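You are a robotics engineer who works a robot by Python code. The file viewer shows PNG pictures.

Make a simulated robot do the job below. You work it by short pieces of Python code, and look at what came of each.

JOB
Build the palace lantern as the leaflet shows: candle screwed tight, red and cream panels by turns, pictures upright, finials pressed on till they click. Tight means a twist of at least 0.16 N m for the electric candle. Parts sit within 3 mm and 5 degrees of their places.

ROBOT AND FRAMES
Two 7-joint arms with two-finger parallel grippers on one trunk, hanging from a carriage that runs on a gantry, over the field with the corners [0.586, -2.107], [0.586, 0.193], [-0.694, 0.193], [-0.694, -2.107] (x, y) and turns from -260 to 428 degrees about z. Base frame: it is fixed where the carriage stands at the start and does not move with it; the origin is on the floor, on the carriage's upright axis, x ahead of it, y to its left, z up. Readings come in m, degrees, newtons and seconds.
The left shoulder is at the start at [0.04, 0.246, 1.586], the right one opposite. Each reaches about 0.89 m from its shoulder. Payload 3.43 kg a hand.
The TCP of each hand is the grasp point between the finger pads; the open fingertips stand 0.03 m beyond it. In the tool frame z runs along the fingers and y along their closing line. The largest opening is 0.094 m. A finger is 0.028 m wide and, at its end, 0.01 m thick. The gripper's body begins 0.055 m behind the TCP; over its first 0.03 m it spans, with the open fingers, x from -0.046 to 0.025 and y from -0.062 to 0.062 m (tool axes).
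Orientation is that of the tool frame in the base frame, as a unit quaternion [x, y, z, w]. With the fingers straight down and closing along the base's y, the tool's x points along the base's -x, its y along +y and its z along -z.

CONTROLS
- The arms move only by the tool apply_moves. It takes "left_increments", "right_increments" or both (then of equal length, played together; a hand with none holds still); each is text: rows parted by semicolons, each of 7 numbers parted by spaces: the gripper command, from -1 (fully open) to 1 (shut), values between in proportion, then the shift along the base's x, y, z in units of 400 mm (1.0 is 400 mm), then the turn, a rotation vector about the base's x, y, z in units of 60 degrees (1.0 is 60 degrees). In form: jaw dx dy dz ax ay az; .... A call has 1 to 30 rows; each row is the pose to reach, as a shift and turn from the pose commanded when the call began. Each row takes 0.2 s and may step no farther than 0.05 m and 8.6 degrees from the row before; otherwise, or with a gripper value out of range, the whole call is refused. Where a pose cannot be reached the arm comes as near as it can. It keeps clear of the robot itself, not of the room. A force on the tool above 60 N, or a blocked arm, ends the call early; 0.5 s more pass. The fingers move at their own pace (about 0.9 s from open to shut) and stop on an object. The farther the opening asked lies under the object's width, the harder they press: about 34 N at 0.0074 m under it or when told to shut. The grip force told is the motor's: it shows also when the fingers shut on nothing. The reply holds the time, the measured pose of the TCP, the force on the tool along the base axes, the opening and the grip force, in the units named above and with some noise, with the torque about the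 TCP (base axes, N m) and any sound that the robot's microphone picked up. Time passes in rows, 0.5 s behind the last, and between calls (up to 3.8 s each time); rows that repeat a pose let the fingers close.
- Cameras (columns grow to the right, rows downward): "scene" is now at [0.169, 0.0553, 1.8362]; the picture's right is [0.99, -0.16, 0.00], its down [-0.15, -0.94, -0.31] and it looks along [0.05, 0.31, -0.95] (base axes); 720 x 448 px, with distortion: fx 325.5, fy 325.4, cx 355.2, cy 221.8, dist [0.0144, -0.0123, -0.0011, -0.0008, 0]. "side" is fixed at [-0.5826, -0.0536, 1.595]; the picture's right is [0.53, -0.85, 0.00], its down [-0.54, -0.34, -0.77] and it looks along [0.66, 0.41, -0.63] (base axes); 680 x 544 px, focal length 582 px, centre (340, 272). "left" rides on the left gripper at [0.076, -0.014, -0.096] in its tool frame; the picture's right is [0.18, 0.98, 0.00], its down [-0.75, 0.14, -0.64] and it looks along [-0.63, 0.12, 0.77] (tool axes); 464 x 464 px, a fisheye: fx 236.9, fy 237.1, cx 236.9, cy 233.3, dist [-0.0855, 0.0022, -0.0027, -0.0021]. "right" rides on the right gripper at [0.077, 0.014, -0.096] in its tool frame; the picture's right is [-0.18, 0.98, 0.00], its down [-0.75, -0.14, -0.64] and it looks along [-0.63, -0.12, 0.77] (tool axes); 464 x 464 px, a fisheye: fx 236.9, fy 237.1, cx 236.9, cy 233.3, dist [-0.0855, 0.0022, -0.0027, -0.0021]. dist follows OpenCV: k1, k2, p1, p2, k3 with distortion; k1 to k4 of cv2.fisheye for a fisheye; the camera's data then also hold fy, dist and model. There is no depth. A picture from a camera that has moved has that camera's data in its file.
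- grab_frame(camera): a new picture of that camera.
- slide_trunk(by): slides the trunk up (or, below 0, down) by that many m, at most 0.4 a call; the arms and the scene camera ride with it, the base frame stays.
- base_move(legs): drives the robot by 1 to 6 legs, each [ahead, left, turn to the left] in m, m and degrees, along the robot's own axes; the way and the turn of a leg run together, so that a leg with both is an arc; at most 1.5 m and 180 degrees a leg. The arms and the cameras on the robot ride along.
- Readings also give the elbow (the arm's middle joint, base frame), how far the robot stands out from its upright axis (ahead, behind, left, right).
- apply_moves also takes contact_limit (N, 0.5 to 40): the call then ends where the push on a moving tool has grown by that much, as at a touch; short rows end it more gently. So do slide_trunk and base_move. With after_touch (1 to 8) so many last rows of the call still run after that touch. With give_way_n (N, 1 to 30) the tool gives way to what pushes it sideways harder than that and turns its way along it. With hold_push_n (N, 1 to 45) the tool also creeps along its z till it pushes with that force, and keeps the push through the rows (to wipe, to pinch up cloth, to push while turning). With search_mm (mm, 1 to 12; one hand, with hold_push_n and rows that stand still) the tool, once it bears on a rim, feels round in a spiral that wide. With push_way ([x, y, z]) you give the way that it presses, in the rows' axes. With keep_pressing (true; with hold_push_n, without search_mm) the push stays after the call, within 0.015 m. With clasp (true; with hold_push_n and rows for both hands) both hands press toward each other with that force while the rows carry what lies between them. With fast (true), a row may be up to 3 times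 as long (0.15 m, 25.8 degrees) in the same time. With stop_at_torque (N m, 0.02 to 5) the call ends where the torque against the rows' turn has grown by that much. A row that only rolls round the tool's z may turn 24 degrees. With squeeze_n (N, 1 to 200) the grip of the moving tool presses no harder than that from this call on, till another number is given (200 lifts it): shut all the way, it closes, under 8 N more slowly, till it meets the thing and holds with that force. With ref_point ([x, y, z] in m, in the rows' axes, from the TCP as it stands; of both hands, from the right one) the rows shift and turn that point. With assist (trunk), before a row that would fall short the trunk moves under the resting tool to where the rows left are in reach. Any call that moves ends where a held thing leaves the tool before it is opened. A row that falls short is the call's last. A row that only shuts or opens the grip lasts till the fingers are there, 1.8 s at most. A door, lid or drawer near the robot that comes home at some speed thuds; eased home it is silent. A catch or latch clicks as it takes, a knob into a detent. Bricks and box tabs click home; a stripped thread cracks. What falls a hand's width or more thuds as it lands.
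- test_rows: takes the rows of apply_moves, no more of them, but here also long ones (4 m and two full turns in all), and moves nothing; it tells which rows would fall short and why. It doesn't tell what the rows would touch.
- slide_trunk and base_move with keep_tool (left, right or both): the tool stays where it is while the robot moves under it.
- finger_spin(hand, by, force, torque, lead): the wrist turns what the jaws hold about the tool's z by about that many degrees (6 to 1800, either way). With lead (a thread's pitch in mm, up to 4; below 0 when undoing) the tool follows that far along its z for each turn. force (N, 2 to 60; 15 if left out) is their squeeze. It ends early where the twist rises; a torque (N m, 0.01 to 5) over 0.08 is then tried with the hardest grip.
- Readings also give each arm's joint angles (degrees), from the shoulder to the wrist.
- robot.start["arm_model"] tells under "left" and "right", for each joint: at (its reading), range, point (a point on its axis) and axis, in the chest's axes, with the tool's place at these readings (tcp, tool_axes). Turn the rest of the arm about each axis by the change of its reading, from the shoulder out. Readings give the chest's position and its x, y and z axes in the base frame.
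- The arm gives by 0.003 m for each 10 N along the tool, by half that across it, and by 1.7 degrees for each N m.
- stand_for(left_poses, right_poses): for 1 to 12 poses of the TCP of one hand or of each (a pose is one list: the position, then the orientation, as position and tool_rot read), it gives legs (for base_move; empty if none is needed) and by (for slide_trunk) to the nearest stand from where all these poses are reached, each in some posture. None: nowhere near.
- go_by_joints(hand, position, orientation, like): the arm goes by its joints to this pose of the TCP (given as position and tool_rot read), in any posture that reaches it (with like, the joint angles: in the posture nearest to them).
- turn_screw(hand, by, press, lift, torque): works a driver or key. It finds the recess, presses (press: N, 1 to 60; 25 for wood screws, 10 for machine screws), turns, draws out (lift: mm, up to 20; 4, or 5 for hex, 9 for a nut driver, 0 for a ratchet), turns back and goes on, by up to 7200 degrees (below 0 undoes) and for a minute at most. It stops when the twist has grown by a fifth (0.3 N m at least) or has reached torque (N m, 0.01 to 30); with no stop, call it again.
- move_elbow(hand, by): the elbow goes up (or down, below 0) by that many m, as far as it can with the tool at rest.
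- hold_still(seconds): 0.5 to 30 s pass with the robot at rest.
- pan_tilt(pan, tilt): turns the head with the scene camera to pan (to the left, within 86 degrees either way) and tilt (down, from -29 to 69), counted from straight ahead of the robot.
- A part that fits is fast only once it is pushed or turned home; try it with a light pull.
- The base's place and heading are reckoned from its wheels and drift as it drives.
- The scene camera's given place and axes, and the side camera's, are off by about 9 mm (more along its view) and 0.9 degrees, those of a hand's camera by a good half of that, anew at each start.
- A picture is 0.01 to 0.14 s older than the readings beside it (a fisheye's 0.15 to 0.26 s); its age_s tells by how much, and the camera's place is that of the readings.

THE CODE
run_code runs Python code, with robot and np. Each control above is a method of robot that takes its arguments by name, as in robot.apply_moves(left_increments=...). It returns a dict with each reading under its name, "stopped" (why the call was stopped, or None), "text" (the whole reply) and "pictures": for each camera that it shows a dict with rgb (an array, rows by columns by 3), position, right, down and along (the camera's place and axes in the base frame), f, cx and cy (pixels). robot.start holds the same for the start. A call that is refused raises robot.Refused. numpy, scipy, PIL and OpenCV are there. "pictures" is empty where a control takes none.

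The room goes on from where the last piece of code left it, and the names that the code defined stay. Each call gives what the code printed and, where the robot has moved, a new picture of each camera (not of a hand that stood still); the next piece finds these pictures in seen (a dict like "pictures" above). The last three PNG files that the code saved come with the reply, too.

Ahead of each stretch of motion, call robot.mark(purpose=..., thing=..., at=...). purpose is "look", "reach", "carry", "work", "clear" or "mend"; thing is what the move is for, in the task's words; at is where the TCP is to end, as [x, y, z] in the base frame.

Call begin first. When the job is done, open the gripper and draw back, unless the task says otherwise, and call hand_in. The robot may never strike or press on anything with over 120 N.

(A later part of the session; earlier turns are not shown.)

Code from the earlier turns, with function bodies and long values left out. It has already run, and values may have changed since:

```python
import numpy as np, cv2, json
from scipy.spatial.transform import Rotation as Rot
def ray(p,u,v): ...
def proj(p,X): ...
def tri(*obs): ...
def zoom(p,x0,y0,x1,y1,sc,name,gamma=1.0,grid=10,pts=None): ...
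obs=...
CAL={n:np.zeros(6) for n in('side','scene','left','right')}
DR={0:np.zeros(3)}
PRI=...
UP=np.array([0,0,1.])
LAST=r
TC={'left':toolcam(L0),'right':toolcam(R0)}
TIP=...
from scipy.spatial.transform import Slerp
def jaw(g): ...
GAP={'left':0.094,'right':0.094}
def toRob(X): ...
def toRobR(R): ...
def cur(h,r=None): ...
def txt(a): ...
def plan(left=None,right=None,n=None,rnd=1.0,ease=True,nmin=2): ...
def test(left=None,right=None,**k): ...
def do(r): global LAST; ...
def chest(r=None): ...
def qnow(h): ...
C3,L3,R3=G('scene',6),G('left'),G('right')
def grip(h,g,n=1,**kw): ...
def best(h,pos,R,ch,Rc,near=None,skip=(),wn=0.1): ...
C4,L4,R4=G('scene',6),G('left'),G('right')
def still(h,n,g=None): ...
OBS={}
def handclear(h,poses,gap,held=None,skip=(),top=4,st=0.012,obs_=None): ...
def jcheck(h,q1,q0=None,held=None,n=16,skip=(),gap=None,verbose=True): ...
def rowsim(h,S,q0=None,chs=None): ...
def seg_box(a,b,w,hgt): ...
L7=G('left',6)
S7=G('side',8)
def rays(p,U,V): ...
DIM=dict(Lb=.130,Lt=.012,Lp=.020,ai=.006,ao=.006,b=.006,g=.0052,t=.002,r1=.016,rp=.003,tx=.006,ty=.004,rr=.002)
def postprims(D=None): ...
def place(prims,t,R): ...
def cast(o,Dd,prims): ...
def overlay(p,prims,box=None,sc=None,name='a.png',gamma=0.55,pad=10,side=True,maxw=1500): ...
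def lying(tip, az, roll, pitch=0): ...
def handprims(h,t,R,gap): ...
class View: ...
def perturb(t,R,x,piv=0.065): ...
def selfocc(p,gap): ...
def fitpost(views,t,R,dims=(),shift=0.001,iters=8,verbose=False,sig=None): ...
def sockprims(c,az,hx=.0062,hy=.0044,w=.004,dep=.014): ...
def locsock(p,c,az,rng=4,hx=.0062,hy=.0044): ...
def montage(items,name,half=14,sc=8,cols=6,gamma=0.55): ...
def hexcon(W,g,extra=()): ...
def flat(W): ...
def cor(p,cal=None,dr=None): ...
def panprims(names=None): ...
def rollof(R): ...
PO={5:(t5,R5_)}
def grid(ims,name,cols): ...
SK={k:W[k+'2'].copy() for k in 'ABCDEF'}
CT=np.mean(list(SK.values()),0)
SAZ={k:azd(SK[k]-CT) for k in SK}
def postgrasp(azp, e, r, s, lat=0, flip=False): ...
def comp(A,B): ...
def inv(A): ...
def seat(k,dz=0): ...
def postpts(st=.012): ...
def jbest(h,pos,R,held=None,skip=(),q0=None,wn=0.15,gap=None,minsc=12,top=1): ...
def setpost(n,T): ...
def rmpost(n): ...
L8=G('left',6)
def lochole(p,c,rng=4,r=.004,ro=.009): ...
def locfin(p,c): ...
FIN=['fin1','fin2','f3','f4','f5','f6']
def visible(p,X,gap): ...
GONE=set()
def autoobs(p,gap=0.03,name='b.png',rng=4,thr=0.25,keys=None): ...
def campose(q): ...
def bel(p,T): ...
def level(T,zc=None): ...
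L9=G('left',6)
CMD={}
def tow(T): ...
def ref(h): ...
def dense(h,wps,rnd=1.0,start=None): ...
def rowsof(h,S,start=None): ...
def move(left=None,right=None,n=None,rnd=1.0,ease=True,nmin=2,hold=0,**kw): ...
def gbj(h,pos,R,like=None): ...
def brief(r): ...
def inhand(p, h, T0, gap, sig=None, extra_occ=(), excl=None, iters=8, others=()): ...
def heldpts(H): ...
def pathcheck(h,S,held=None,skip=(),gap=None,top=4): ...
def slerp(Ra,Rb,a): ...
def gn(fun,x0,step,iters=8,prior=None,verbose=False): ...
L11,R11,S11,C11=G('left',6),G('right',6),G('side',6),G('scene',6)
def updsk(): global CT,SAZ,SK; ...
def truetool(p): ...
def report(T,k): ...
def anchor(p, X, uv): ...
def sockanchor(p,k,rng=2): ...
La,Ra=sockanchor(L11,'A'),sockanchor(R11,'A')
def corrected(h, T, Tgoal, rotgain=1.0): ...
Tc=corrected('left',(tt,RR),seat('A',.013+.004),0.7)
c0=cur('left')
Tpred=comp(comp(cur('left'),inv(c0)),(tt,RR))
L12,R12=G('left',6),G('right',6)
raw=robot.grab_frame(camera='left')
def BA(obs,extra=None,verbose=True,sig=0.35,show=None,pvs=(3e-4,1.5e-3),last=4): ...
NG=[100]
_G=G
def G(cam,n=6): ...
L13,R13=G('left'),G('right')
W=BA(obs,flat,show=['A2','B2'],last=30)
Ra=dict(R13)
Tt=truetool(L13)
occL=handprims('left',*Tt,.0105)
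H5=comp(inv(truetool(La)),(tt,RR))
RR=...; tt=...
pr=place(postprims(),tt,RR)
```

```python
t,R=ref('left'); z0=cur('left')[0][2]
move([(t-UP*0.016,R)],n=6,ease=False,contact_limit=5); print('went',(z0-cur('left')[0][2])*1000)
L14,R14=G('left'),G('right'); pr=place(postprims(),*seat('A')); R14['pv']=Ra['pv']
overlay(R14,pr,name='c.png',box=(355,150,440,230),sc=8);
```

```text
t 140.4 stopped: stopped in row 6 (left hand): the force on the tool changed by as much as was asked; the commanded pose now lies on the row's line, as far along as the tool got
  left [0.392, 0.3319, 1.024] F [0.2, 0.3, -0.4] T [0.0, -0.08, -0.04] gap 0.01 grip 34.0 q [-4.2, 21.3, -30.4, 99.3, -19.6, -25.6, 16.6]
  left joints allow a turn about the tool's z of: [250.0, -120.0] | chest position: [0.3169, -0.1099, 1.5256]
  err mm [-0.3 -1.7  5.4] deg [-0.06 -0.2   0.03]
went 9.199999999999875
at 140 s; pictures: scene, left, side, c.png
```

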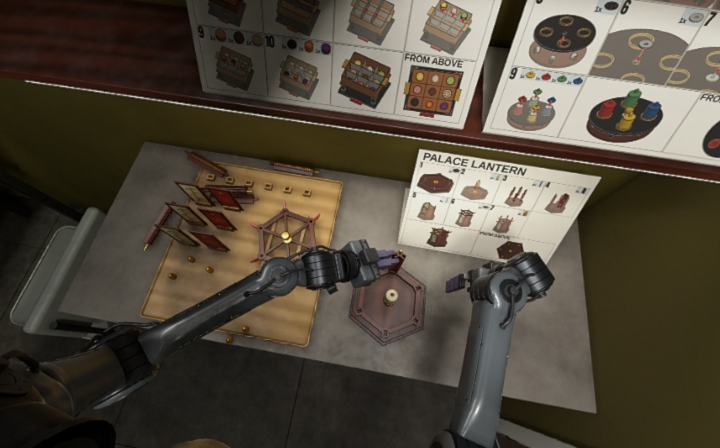

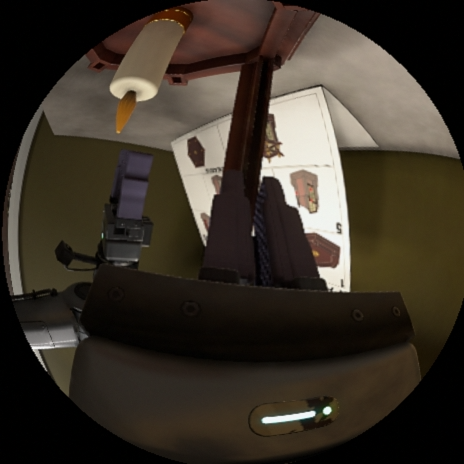

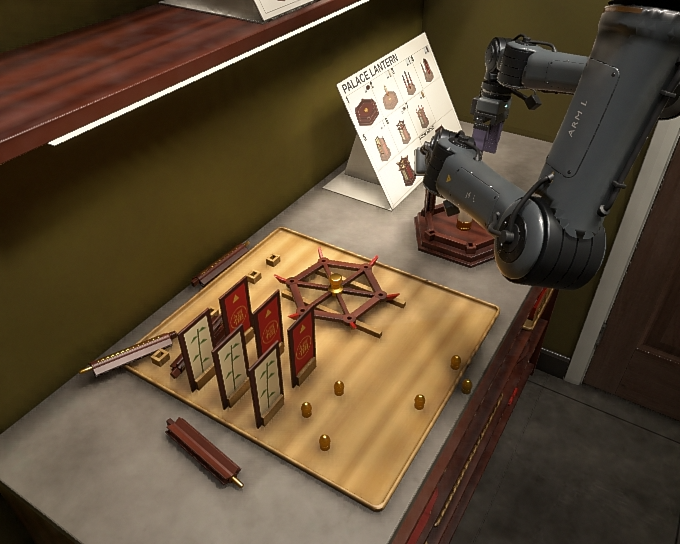

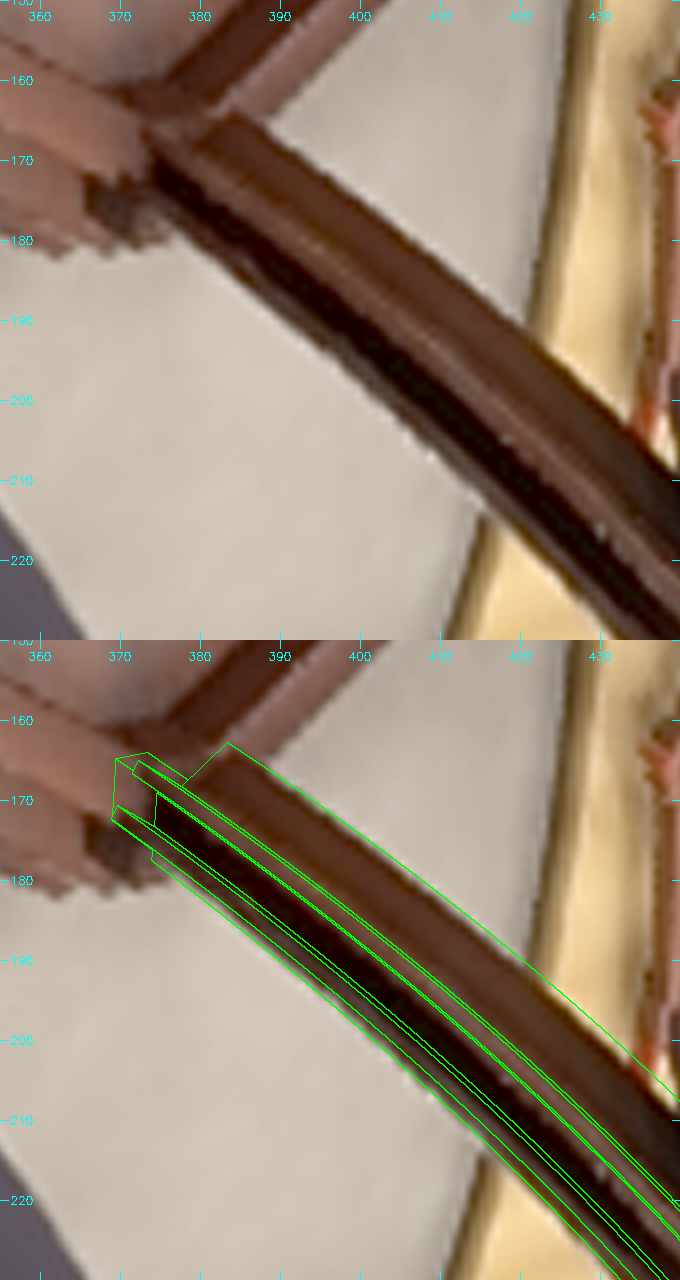

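```python
robot.mark(purpose='work',thing='post',at=(cur('left')[0]-UP*.002).tolist())
z0=cur('left')[0][2]
r=do(robot.apply_moves(left_increments=still('left',5),hold_push_n=10,push_way=[0,0,-1])); CMD.pop('left',None); print('went',(z0-cur('left')[0][2])*1000)
L14,R14=G('left'),G('right'); R14['pv']=Ra['pv']
overlay(R14,pr,name='c.png',box=(355,150,440,230),sc=8); overlay(L14,pr,name='b.png',box=(225,45,295,190));
```

```text
t 141.7 stopped: None
  left [0.3917, 0.3321, 1.0236] F [0.0, -2.3, 8.3] T [-0.05, -0.22, -0.03] gap 0.01 grip 33.5 q [-4.3, 21.4, -30.3, 99.1, -19.5, -24.7, 16.5]
  left joints allow a turn about the tool's z of: [250.0, -120.0] | chest position: [0.317, -0.1098, 1.5256]
went 0.39999999999995595
at 142 s; pictures: scene, side, c.png, b.png
```

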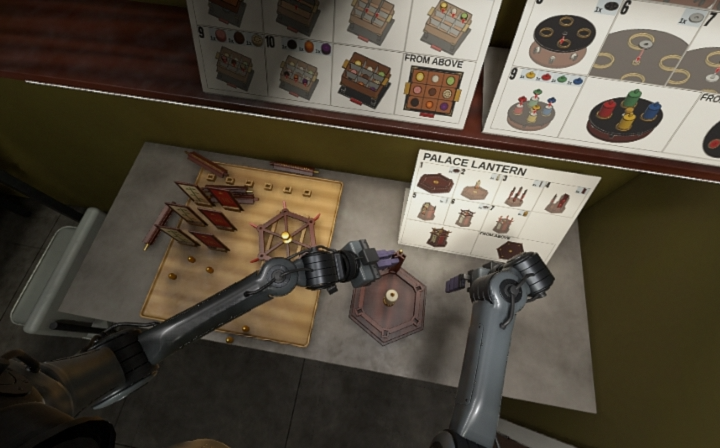

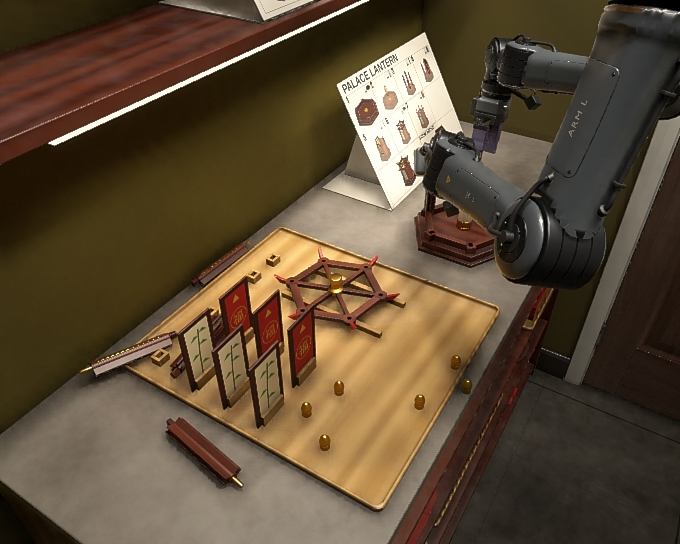

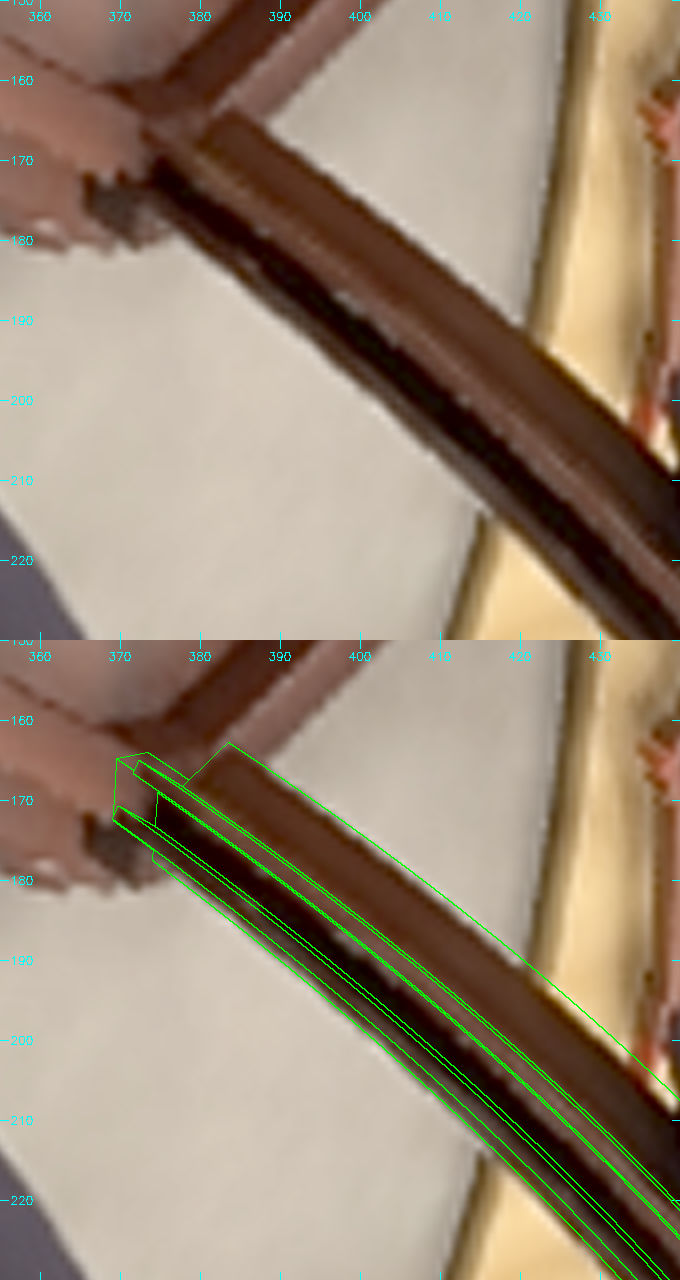

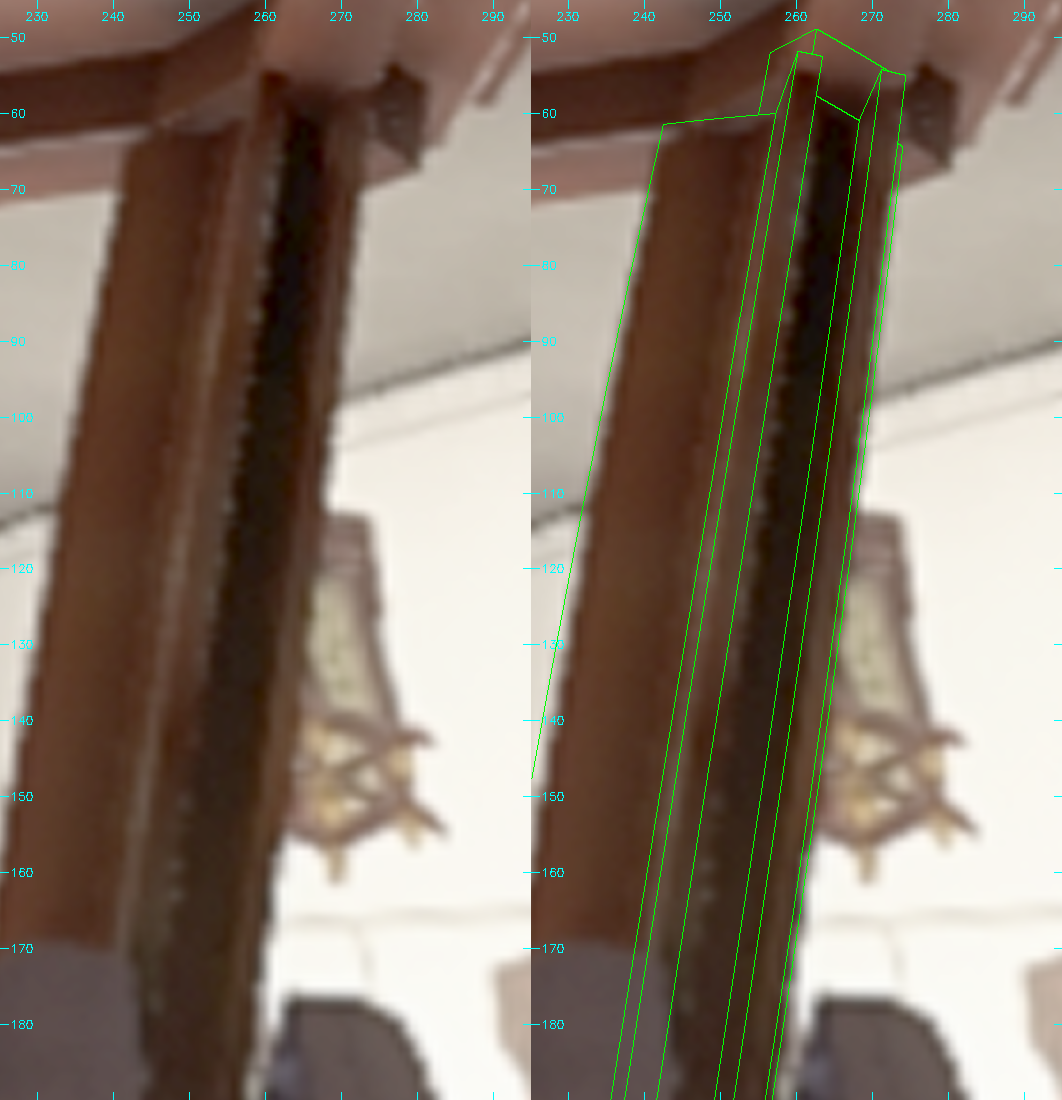

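```python
def sample(D,n,ease=True):
    p,RR,gg,L=D; t=np.arange(1,n+1)/n
    if ease and n>2:
        a=min(0.3,1.5/n); b=min(0.55,3.0/n); tt=np.linspace(0,1,500); v=np.minimum(1,np.minimum((tt+0.2*a)/a,((1-tt)/b)**2)); c=np.cumsum(v); c=(c-c[0])/(c[-1]-c[0]); t=np.interp(t,tt,c)
    x=t*399; P=np.stack([np.interp(x,np.arange(400),p[:,k]) for k in range(3)],1)
    return P,Slerp(np.arange(400),RR)(np.clip(x,0,399)),np.interp(x,np.arange(400),gg)
setpost('A',seat('A')); GONE.add('A2')
PO[4]=level(lying([-0.2835,0.288,0.865],81.5,180),0.865)
for e in(40,50,60):
    g4=postgrasp(180,e,-.0035,.108); tp,Rp=comp(PO[4],g4); print(e,tp,best('left',tp,Rp,*chest(),qnow('left'),('lantern',)),handclear('left',[(tp,Rp)],.05,top=3))
    tq,Rq=comp(seat('B'),g4); print('   B',best('left',tq,Rq,*chest(),None,('lantern',)),handclear('left',[(tq,Rq)],.05,top=3))
g4=postgrasp(180,50,-.0035,.108); tp,Rp=comp(PO[4],g4); pre=tp-Rp[:,2]*.05+UP*.02
t,R=cur('left'); GAP['left']=.03
LW=[(t-R[:,2]*.05,R,.035),(np.array([.15,.24,1.09]),slerp(R,Rp,.35),.05),(np.array([-.15,.20,1.05]),slerp(R,Rp,.8)),(pre,Rp)]
print(np.degrees(Rot.from_matrix(Rp@R.T).magnitude())); S=test(LW); pathcheck('left',S,gap=.05); GAP['left']=0
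```

```text
40 [-0.2808  0.3058  0.8915] (array([  1.2605,  53.4728, -98.1285,  26.9204,  54.    ,   6.1817, -60.6401]), np.float64(24.920402436468407), (np.float64(0.085), np.float64(0.256), 25)) [(('tip', 'table'), (0.0035, 0)), (('tip', 'post4'), (0.0061, 0)), (('finger', 'post4'), (0.0109, 0))]
   B (array([  3.5521,  11.1473, -40.8223,  97.4174, -16.    , -51.007 ,  17.4406]), np.float64(25.0), (np.float64(0.184), np.float64(0.079), 34)) [(('finger', 'postA'), (0.0127, 0)), (('tip', 'postA'), (0.0197, 0)), (('finger', 'pinA'), (0.0262, 0))]
50 [-0.2803  0.3095  0.8935] (array([  12.3749,   64.2876, -107.5943,   45.8056,   42.    ,    4.5934,  -65.5762]), np.float64(25.0), (np.float64(0.11), np.float64(0.285), 39)) [(('tip', 'table'), (0.0035, 0)), (('tip', 'post4'), (0.0062, 0)), (('finger', 'post4'), (0.0114, 0))]
   B (array([ -1.1229,  12.2917, -39.7911,  97.1467, -10.    , -37.3631,  10.8293]), np.float64(25.0), (np.float64(0.212), np.float64(0.069), 35)) [(('finger', 'postA'), (0.0127, 0)), (('tip', 'postA'), (0.0197, 0)), (('finger', 'pinA'), (0.0262, 0))]
60 [-0.2797  0.3137  0.8945] (array([  24.2032,   69.0466, -114.674 ,   53.8569,   28.    ,    7.1885,  -67.9951]), np.float64(25.0), (np.float64(0.092), np.float64(0.296), 32)) [(('tip', 'table'), (0.0035, 0)), (('tip', 'post4'), (0.0061, 0)), (('finger', 'post4'), (0.0119, 0))]
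   B (array([ -4.7638,  12.0182, -37.7488,  94.4476,  -8.    , -22.5872,   6.3699]), np.float64(25.0), (np.float64(0.189), np.float64(0.064), 35)) [(('finger', 'postA'), (0.0128, 0)), (('tip', 'postA'), (0.0199, 0)), (('body', 'postA'), (0.0247, 0))]
146.5150014885502
rows 22 every row is in reach
[(('tip', 'postA'), (0.0202, 0)), (('tip', 'pinA'), (0.0299, 0)), (('finger', 'postA'), (0.0387, 0)), (('tip', 'cream3'), (0.0433, 18))]
at 142 s; pictures: scene, side
```

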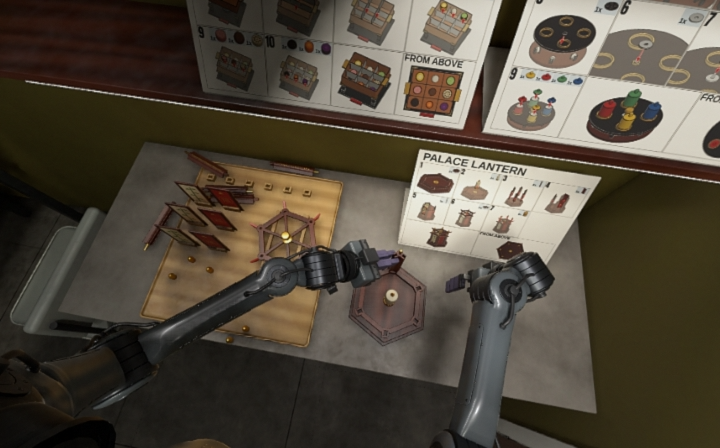

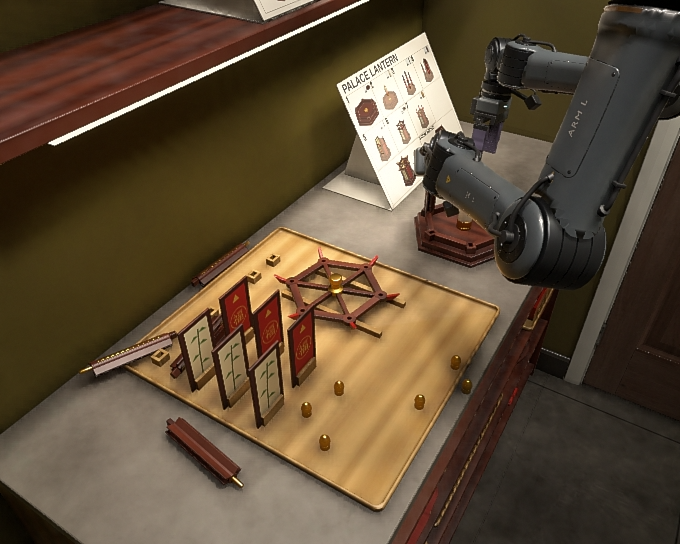

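```python
def move(left=None,right=None,n=None,rnd=1.0,ease=True,nmin=2,hold=0,first=None,**kw):
    h0='left' if left else 'right'
    if first is not None: GAP[h0]=first
    known={h:h in CMD for h in('left','right')}
    S,A=plan(left,right,n,rnd,ease,nmin)
    if hold: A={h:np.r_[a,np.repeat(a[-1:],hold,0)] for h,a in A.items()}
    if first is not None: A={h:np.r_[[[jaw(GAP[h]),0,0,0,0,0,0]],a] for h,a in A.items()}
    N=len(next(iter(A.values()))); assert N<=30,N
    r=robot.apply_moves(**{h+'_increments':txt(a) for h,a in A.items()},**kw); do(r)
    for h in S:
        GAP[h]=float(S[h][2][-1]); T=(S[h][0][-1],S[h][1][-1].as_matrix()); c=cur(h); e=c[0]-T[0]; er=Rot.from_matrix(c[1]@T[1].T).as_rotvec()
        if r['stopped'] or 'hold_push_n' in kw or 'give_way_n' in kw or 'short' in r['text']: CMD.pop(h,None)
        else:
            k=0.3 if known[h] else 0.8
            if np.linalg.norm(r[h+'_contact_force'])>2.5: k=0
            CMD[h]=(toRob(T[0]+k*e),toRobR(Rot.from_rotvec(k*er).as_matrix()@T[1]))
        print('  err mm',(e*1000).round(1),'deg',np.degrees(er).round(2))
    return r
robot.mark(purpose='reach',thing='post',at=tp.tolist())
move(LW,first=.03,nmin=25)
L15,R15,S15=G('left'),G('right'),G('side')
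overlay(L15,place(postprims(),*PO[4]),name='a.png'); overlay(S15,place(postprims(),*seat('A')),name='b.png');
```

```text
t 148.2 stopped: None
  left [-0.2864, 0.2781, 0.9471] F [-0.3, 1.1, 0.5] T [0.01, -0.01, 0.02] gap 0.0503 grip 0.0 q [-33.0, 73.4, -42.9, 67.1, 28.5, 10.7, -89.6]
  left joints allow a turn about the tool's z of: [90.0, -360.0] | chest position: [0.3163, -0.1104, 1.5273]
  err mm [-0.6  0.1 -4.7] deg [ 0.67 -0.08 -0.07]
at 148 s; pictures: scene, left, side, a.png, b.png
```

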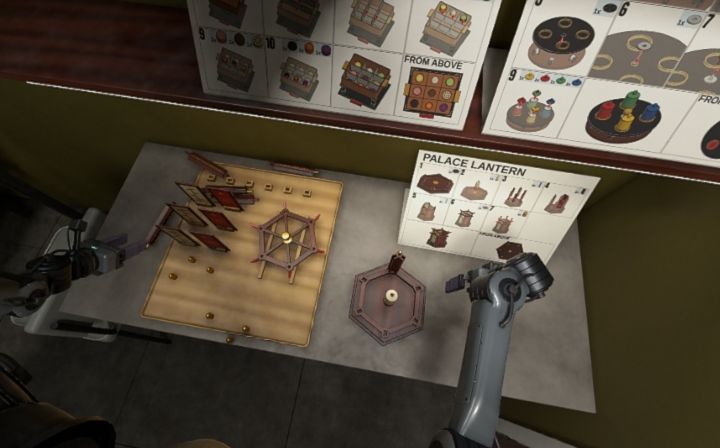

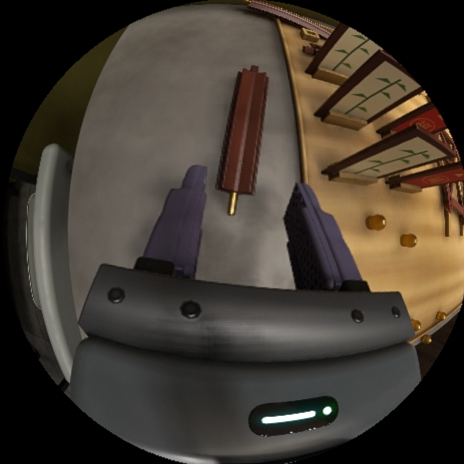

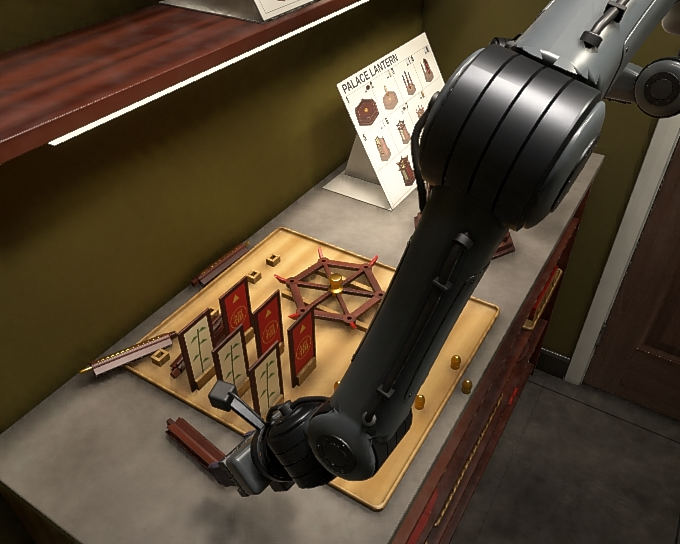

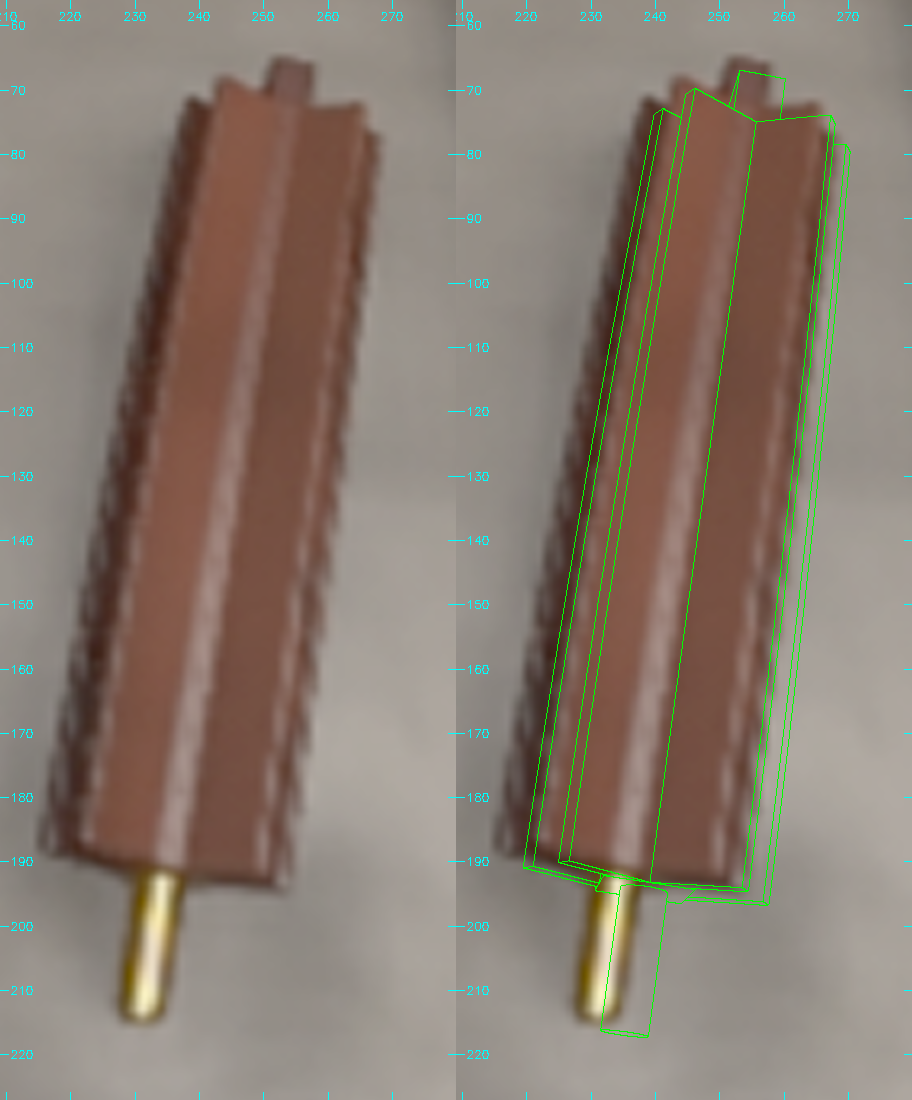

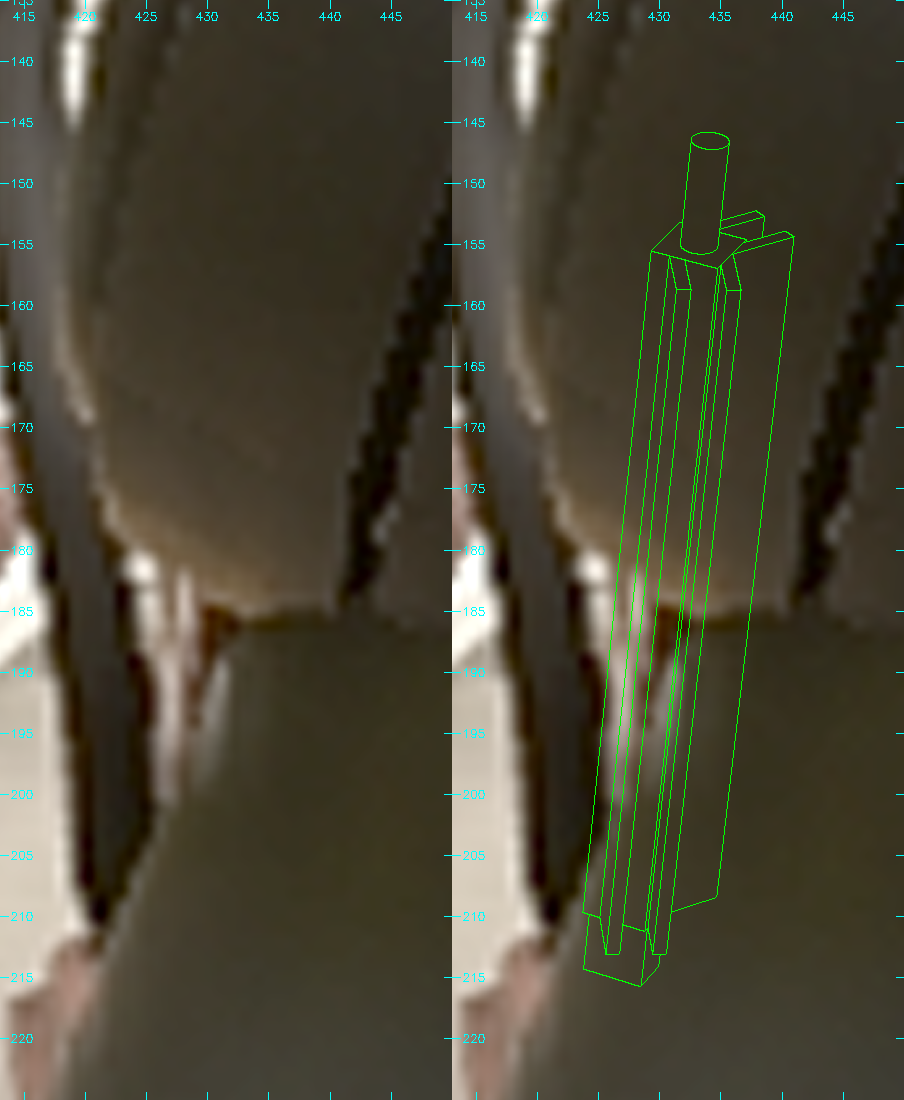

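```python
autoobs(L15,.05,name=None,keys=FIN); W=BA(obs,flat,last=2)
DIM.update(ai=.007); T=(PO[4][0]+np.array([-.003,.002,0]),PO[4][1])
t,R,D=fitpost([(L15,dict(pad=4)),(S7,dict(pad=2))],*T,shift=0,dims=('ai','g','t','r1','ty','Lt','Lp','Lb','rp'),iters=8,sig=[.003]*3+[.02,.02,.03])
print(t,R[:,2],rollof(R),bel(L15,(t,R))[0]); overlay(L15,place(postprims(D),t,R),name='a.png');
```

```text
['f3 0.00 (-0.9 -0.3)', 'f4 0.00 (-0.7 -0.3)']
left [-6.09  0.45  9.26] [-0.347 -0.13   0.286]
right [ -1.43   0.43 -11.78] [-0.034  0.219  0.164]
drift 2 [ 0.38 -1.43] -0.087
  L13 2 rms 0.19 [ 0.3  -0.1   0.03] [0.01 0.07 0.08]
  L15 2 rms 0.10 [ 0.05  0.02 -0.05] [-0.01  0.03  0.  ]
cost 93 rms 0.0261 dx [-0.09  0.7   0.04] [ 0.51  0.29 -0.46] sd [0.4  0.15 0.61] [0.12 0.37 0.81] shifts []
{'ai': (np.float64(8.01), np.float64(0.34)), 'g': (np.float64(5.91), np.float64(0.45)), 't': (np.float64(3.23), np.float64(0.38)), 'r1': (np.float64(15.33), np.float64(0.16)), 'ty': (np.float64(3.63), np.float64(0.42)), 'Lt': (np.float64(14.02), np.float64(1.02)), 'Lp': (np.float64(18.58), np.float64(0.54)), 'Lb': (np.float64(130.66), np.float64(0.7)), 'rp': (np.float64(3.1), np.float64(0.16))}
[-0.2632  0.4371  0.8654] [-0.1567 -0.9876 -0.005 ] 179.543152476346 [-0.2634  0.4372  0.8653]
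Traceback (most recent call last):
  File "code65", line 5, in <module>
    print(t,R[:,2],rollof(R),bel(L15,(t,R))[0]); overlay(L15,place(postprims(D),t,R),name='a.png');
                                                                   ~~~~~~~~~^^^
  File "code40", line 18, in postprims
    P=[('box',np.array([(D['ao']-D['ai'])/2,0,Lb/2]),I,np.array([(D['ao']+D['ai'])/2,D['b'],Lb/2])),
                         ~^^^^^^
KeyError: 'ao'
at 148 s; pictures: none, as the robot has not moved
```

```python
DIM.update(ai=.0075,t=.0025,r1=.0154)
PO[4]=level((t,R)); Pb=bel(L15,PO[4]); tp,Rp=comp(Pb,g4)
move([(tp-Rp[:,2]*.025,Rp,.048),(tp,Rp,.046)],nmin=7)
print(np.round(comp(inv(Pb),cur('left'))[0]-g4[0],4))
L16=G('left'); overlay(L16,place(postprims(),*Pb),name='a.png');
```

```text
t 149.7 stopped: None
  left [-0.2846, 0.3115, 0.8925] F [-0.8, -0.4, 0.3] T [0.03, 0.01, 0.01] gap 0.0463 grip 0.1 q [-16.5, 61.5, -45.6, 49.8, 17.4, 19.1, -98.1]
  left joints allow a turn about the tool's z of: [120.0, -360.0] | chest position: [0.3163, -0.1104, 1.5273]
  err mm [-0.5 -0.5 -1. ] deg [ 0.17 -0.29  0.02]
[ 0.001  -0.0004  0.0005]
at 150 s; pictures: scene, left, side, a.png
```

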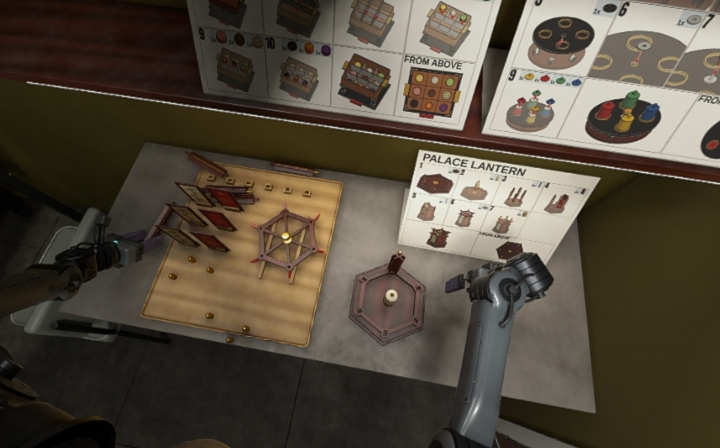

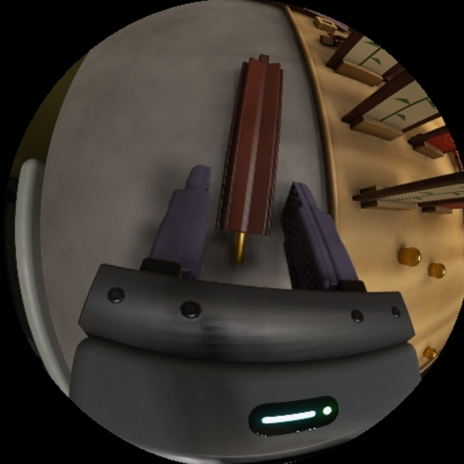

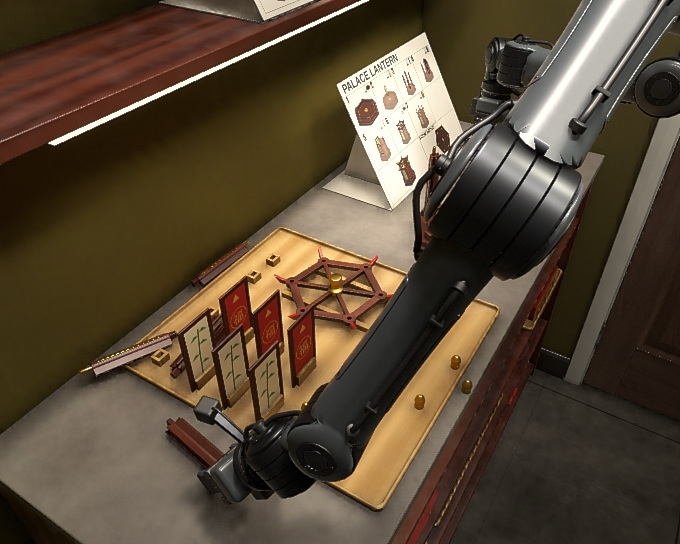

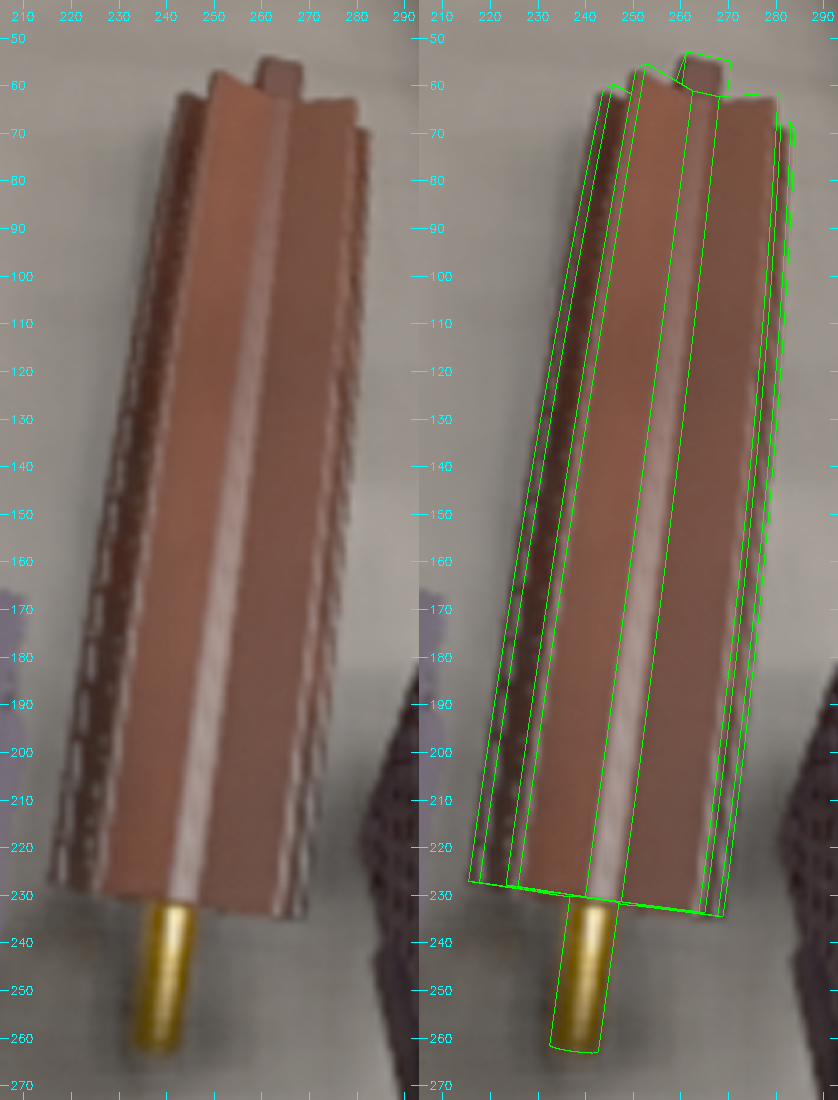

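```python
grip('left',0.0,squeeze_n=32)
gp=LAST['left_finger_gap']; L17=G('left'); H4=inhand(L17,'left',comp(inv(cur('left')),Pb),gp,sig=[.0007]*3+[.008,.008,.1]); rmpost(4)
overlay(L17,place(postprims(),*comp(cur('left'),H4)),name='a.png')
def setother(h):
    o='left' if h=='right' else 'right'; t,R=cur(o); g=GAP[o]
    OBS['oth_f']=(t+R@np.array([0,0,-.012]),R,np.array([.015,g/2+.017,.043])); OBS['oth_b']=(t+R@np.array([-.01,0,-.14]),R,np.array([.045,.063,.09])); OBS['oth_c']=(t+R@np.array([.075,0,-.105]),R,np.array([.035,.035,.025]))
setother('left')
Tq=comp(seat('B',.013+.008),inv(H4)); t,R=cur('left')
LW=[(t+UP*.06,),(np.array([-.2,.20,1.07]),slerp(R,Tq[1],.25)),(np.array([.15,.19,1.12]),slerp(R,Tq[1],.7)),(np.array([.43,.22,1.13]),Tq[1]),(Tq[0]+UP*.05,Tq[1]),Tq]
S=test(LW); pathcheck('left',S,heldpts(H4),gap=gp,top=6)
```

```text
t 150.7 stopped: None
  left [-0.2847, 0.312, 0.8923] F [0.7, -0.3, -0.1] T [0.0, 0.0, 0.04] gap 0.032 grip 33.6 q [-16.3, 61.5, -45.7, 49.7, 17.3, 19.1, -98.1]
  left joints allow a turn about the tool's z of: [120.0, -360.0] | chest position: [0.3163, -0.1104, 1.5273]
cost 196 rms 0.0364 dx [ 0.22 -0.07  0.25] [ 0.02  0.3  -0.73] sd [0.35 0.13 0.29] [0.11 0.31 0.81] shifts []
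rows 25 every row is in reach
[(('held', 'base'), (0.0092, 24)), (('held', 'cream3'), (0.0104, 6)), (('held', 'flame'), (0.0205, 19)), (('held', 'red3'), (0.0224, 8)), (('finger', 'postA'), (0.023, 24)), (('held', 'table'), (0.0275, 0))]
at 151 s; pictures: scene, left, side, a.png
```

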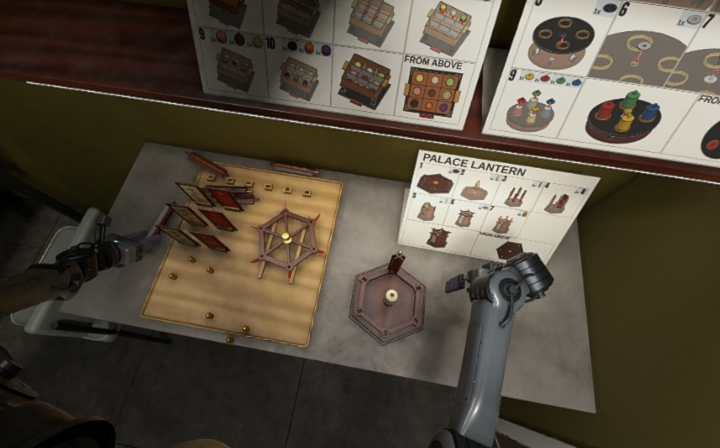

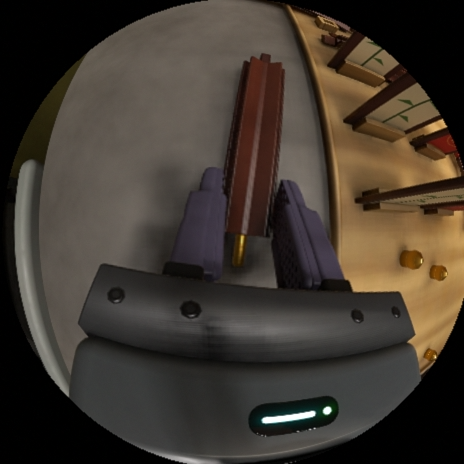

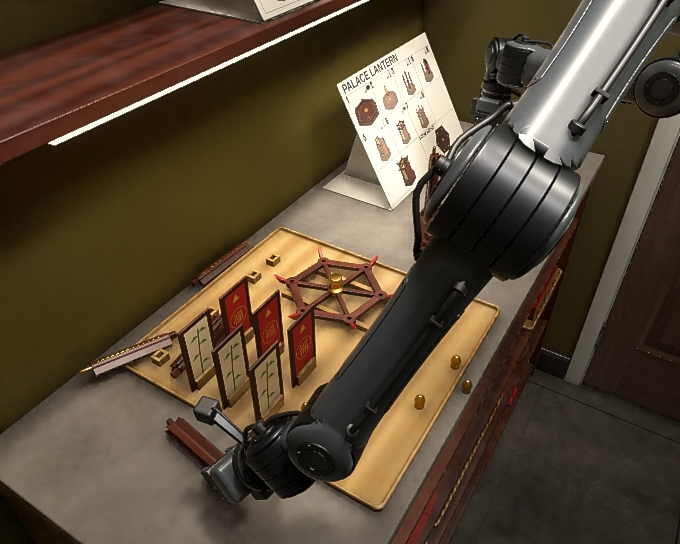

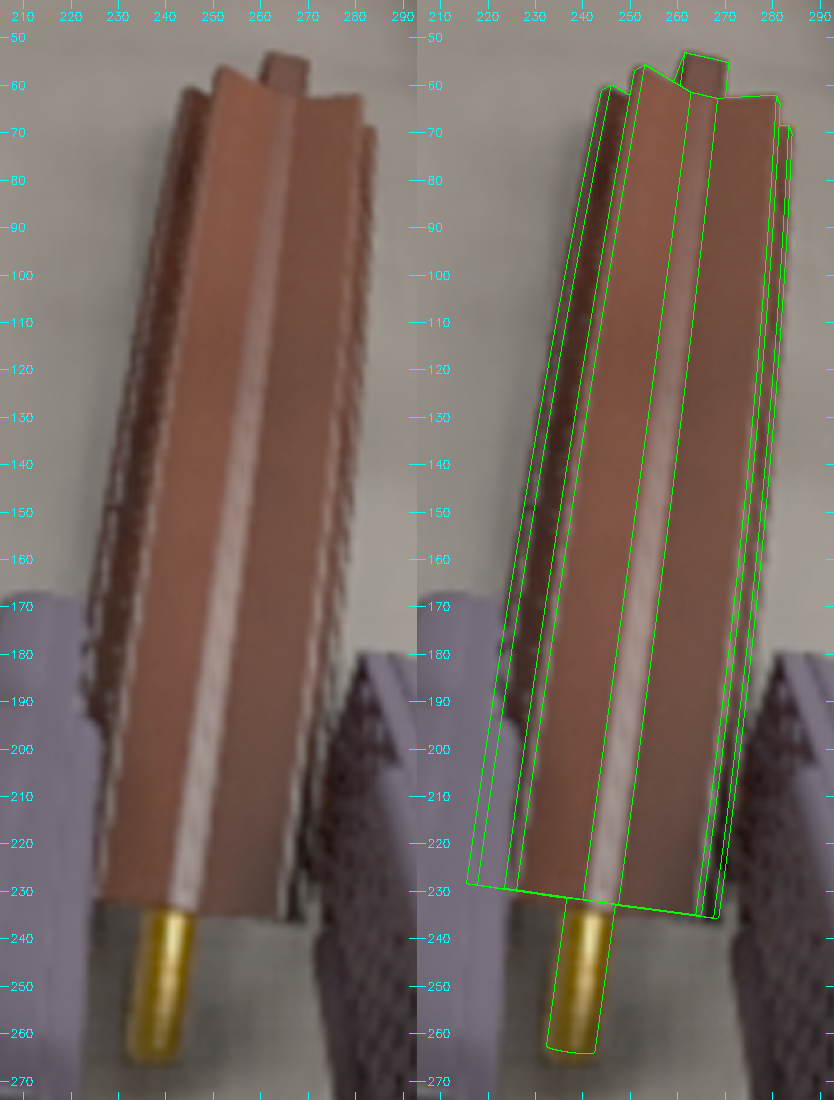

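```python
LW=[(t+UP*.06,),(np.array([-.25,.20,1.08]),slerp(R,Tq[1],.22)),(np.array([.15,.17,1.13]),slerp(R,Tq[1],.7)),(np.array([.44,.21,1.135]),Tq[1]),(Tq[0]+UP*.05,Tq[1]),Tq]
S=test(LW); pathcheck('left',S,heldpts(H4),gap=gp,top=4)
robot.mark(purpose='carry',thing='post',at=comp(seat('B'),inv(H4))[0].tolist())
move(LW,nmin=27)
STANDING={'A':seat('A')}
def standprims(): 
    P=[]
    for k,T in STANDING.items(): P+=place(postprims(),*T)
    P.append(('cyl',CT+UP*.02,np.eye(3),np.array([.016,.016,.036]))); P.append(('cyl',CT+UP*.07,np.eye(3),np.array([.006,.006,.016]))); return P
def hover(k,H,gp,useR=True,anch=True,excl=None):
    global Lh,Rh,La,Ra
    Lh,Rh=G('left'),G('right'); La=sockanchor(Lh,k,3) if anch else Lh; Ra=sockanchor(Rh,k,3) if (useR and anch) else Rh
    Tt=truetool(La); occ=handprims('left',*Tt,gp)+standprims(); T0=comp(Tt,H); report(T0,k)
    vs=[(La,dict(occ=occ,grow=3,pad=3))]+([(Ra,dict(occ=occ+handprims('right',*cur('right'),.094),pad=3,excl=excl))] if useR else [])
    tt,RR,_=fitpost(vs,*T0,shift=0,sig=[.0012]*3+[.01,.01,.03]); report((tt,RR),k)
    pr=place(postprims(),tt,RR)+sockprims(SK[k],SAZ[k]); ims=[]
    for p in(La,Ra):
        u,v=proj(cor(p),SK[k]+UP*.008)[0]; ims.append(overlay(p,pr,name=None,box=(int(u)-24,int(v)-25,int(u)+24,int(v)+25),sc=12))
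    grid(ims,'a.png',1); return tt,RR
T=hover('B',H4,gp)
```

```text
rows 25 every row is in reach
[(('held', 'base'), (0.0092, 24)), (('held', 'cream3'), (0.0229, 6)), (('finger', 'postA'), (0.023, 24)), (('held', 'table'), (0.0279, 0))]
t 158.2 stopped: None
  left [0.4755, 0.2931, 1.0447] F [0.6, -0.4, 0.1] T [-0.02, -0.01, 0.02] gap 0.032 grip 34.3 q [-13.6, -8.3, -19.1, 100.2, -15.5, -44.0, -15.2]
  left joints allow a turn about the tool's z of: [280.0, 0.0] | chest position: [0.316, -0.1105, 1.5258]
  err mm [ 0.9  0.1 -0.5] deg [-0.06  0.04  0.04]
left socket B 0.25 [-0.3  0.1]
right socket B 0.34 [0.4 0.4]
tenon tip - socket mm [0.78 0.   7.49] (rad,tan) [ 0.68 -0.39] rot [-0.06  0.04  0.04]
cost 410 rms 0.0523 dx [-0.95 -0.31  0.7 ] [-0.1  -0.48  0.65] sd [0.1  0.06 0.09] [0.07 0.12 0.56] shifts []
tenon tip - socket mm [ 0.76 -0.52  8.2 ] (rad,tan) [ 0.39 -0.84] rot [ 0.1  -0.42  0.7 ]
at 158 s; pictures: scene, left, side, a.png
```

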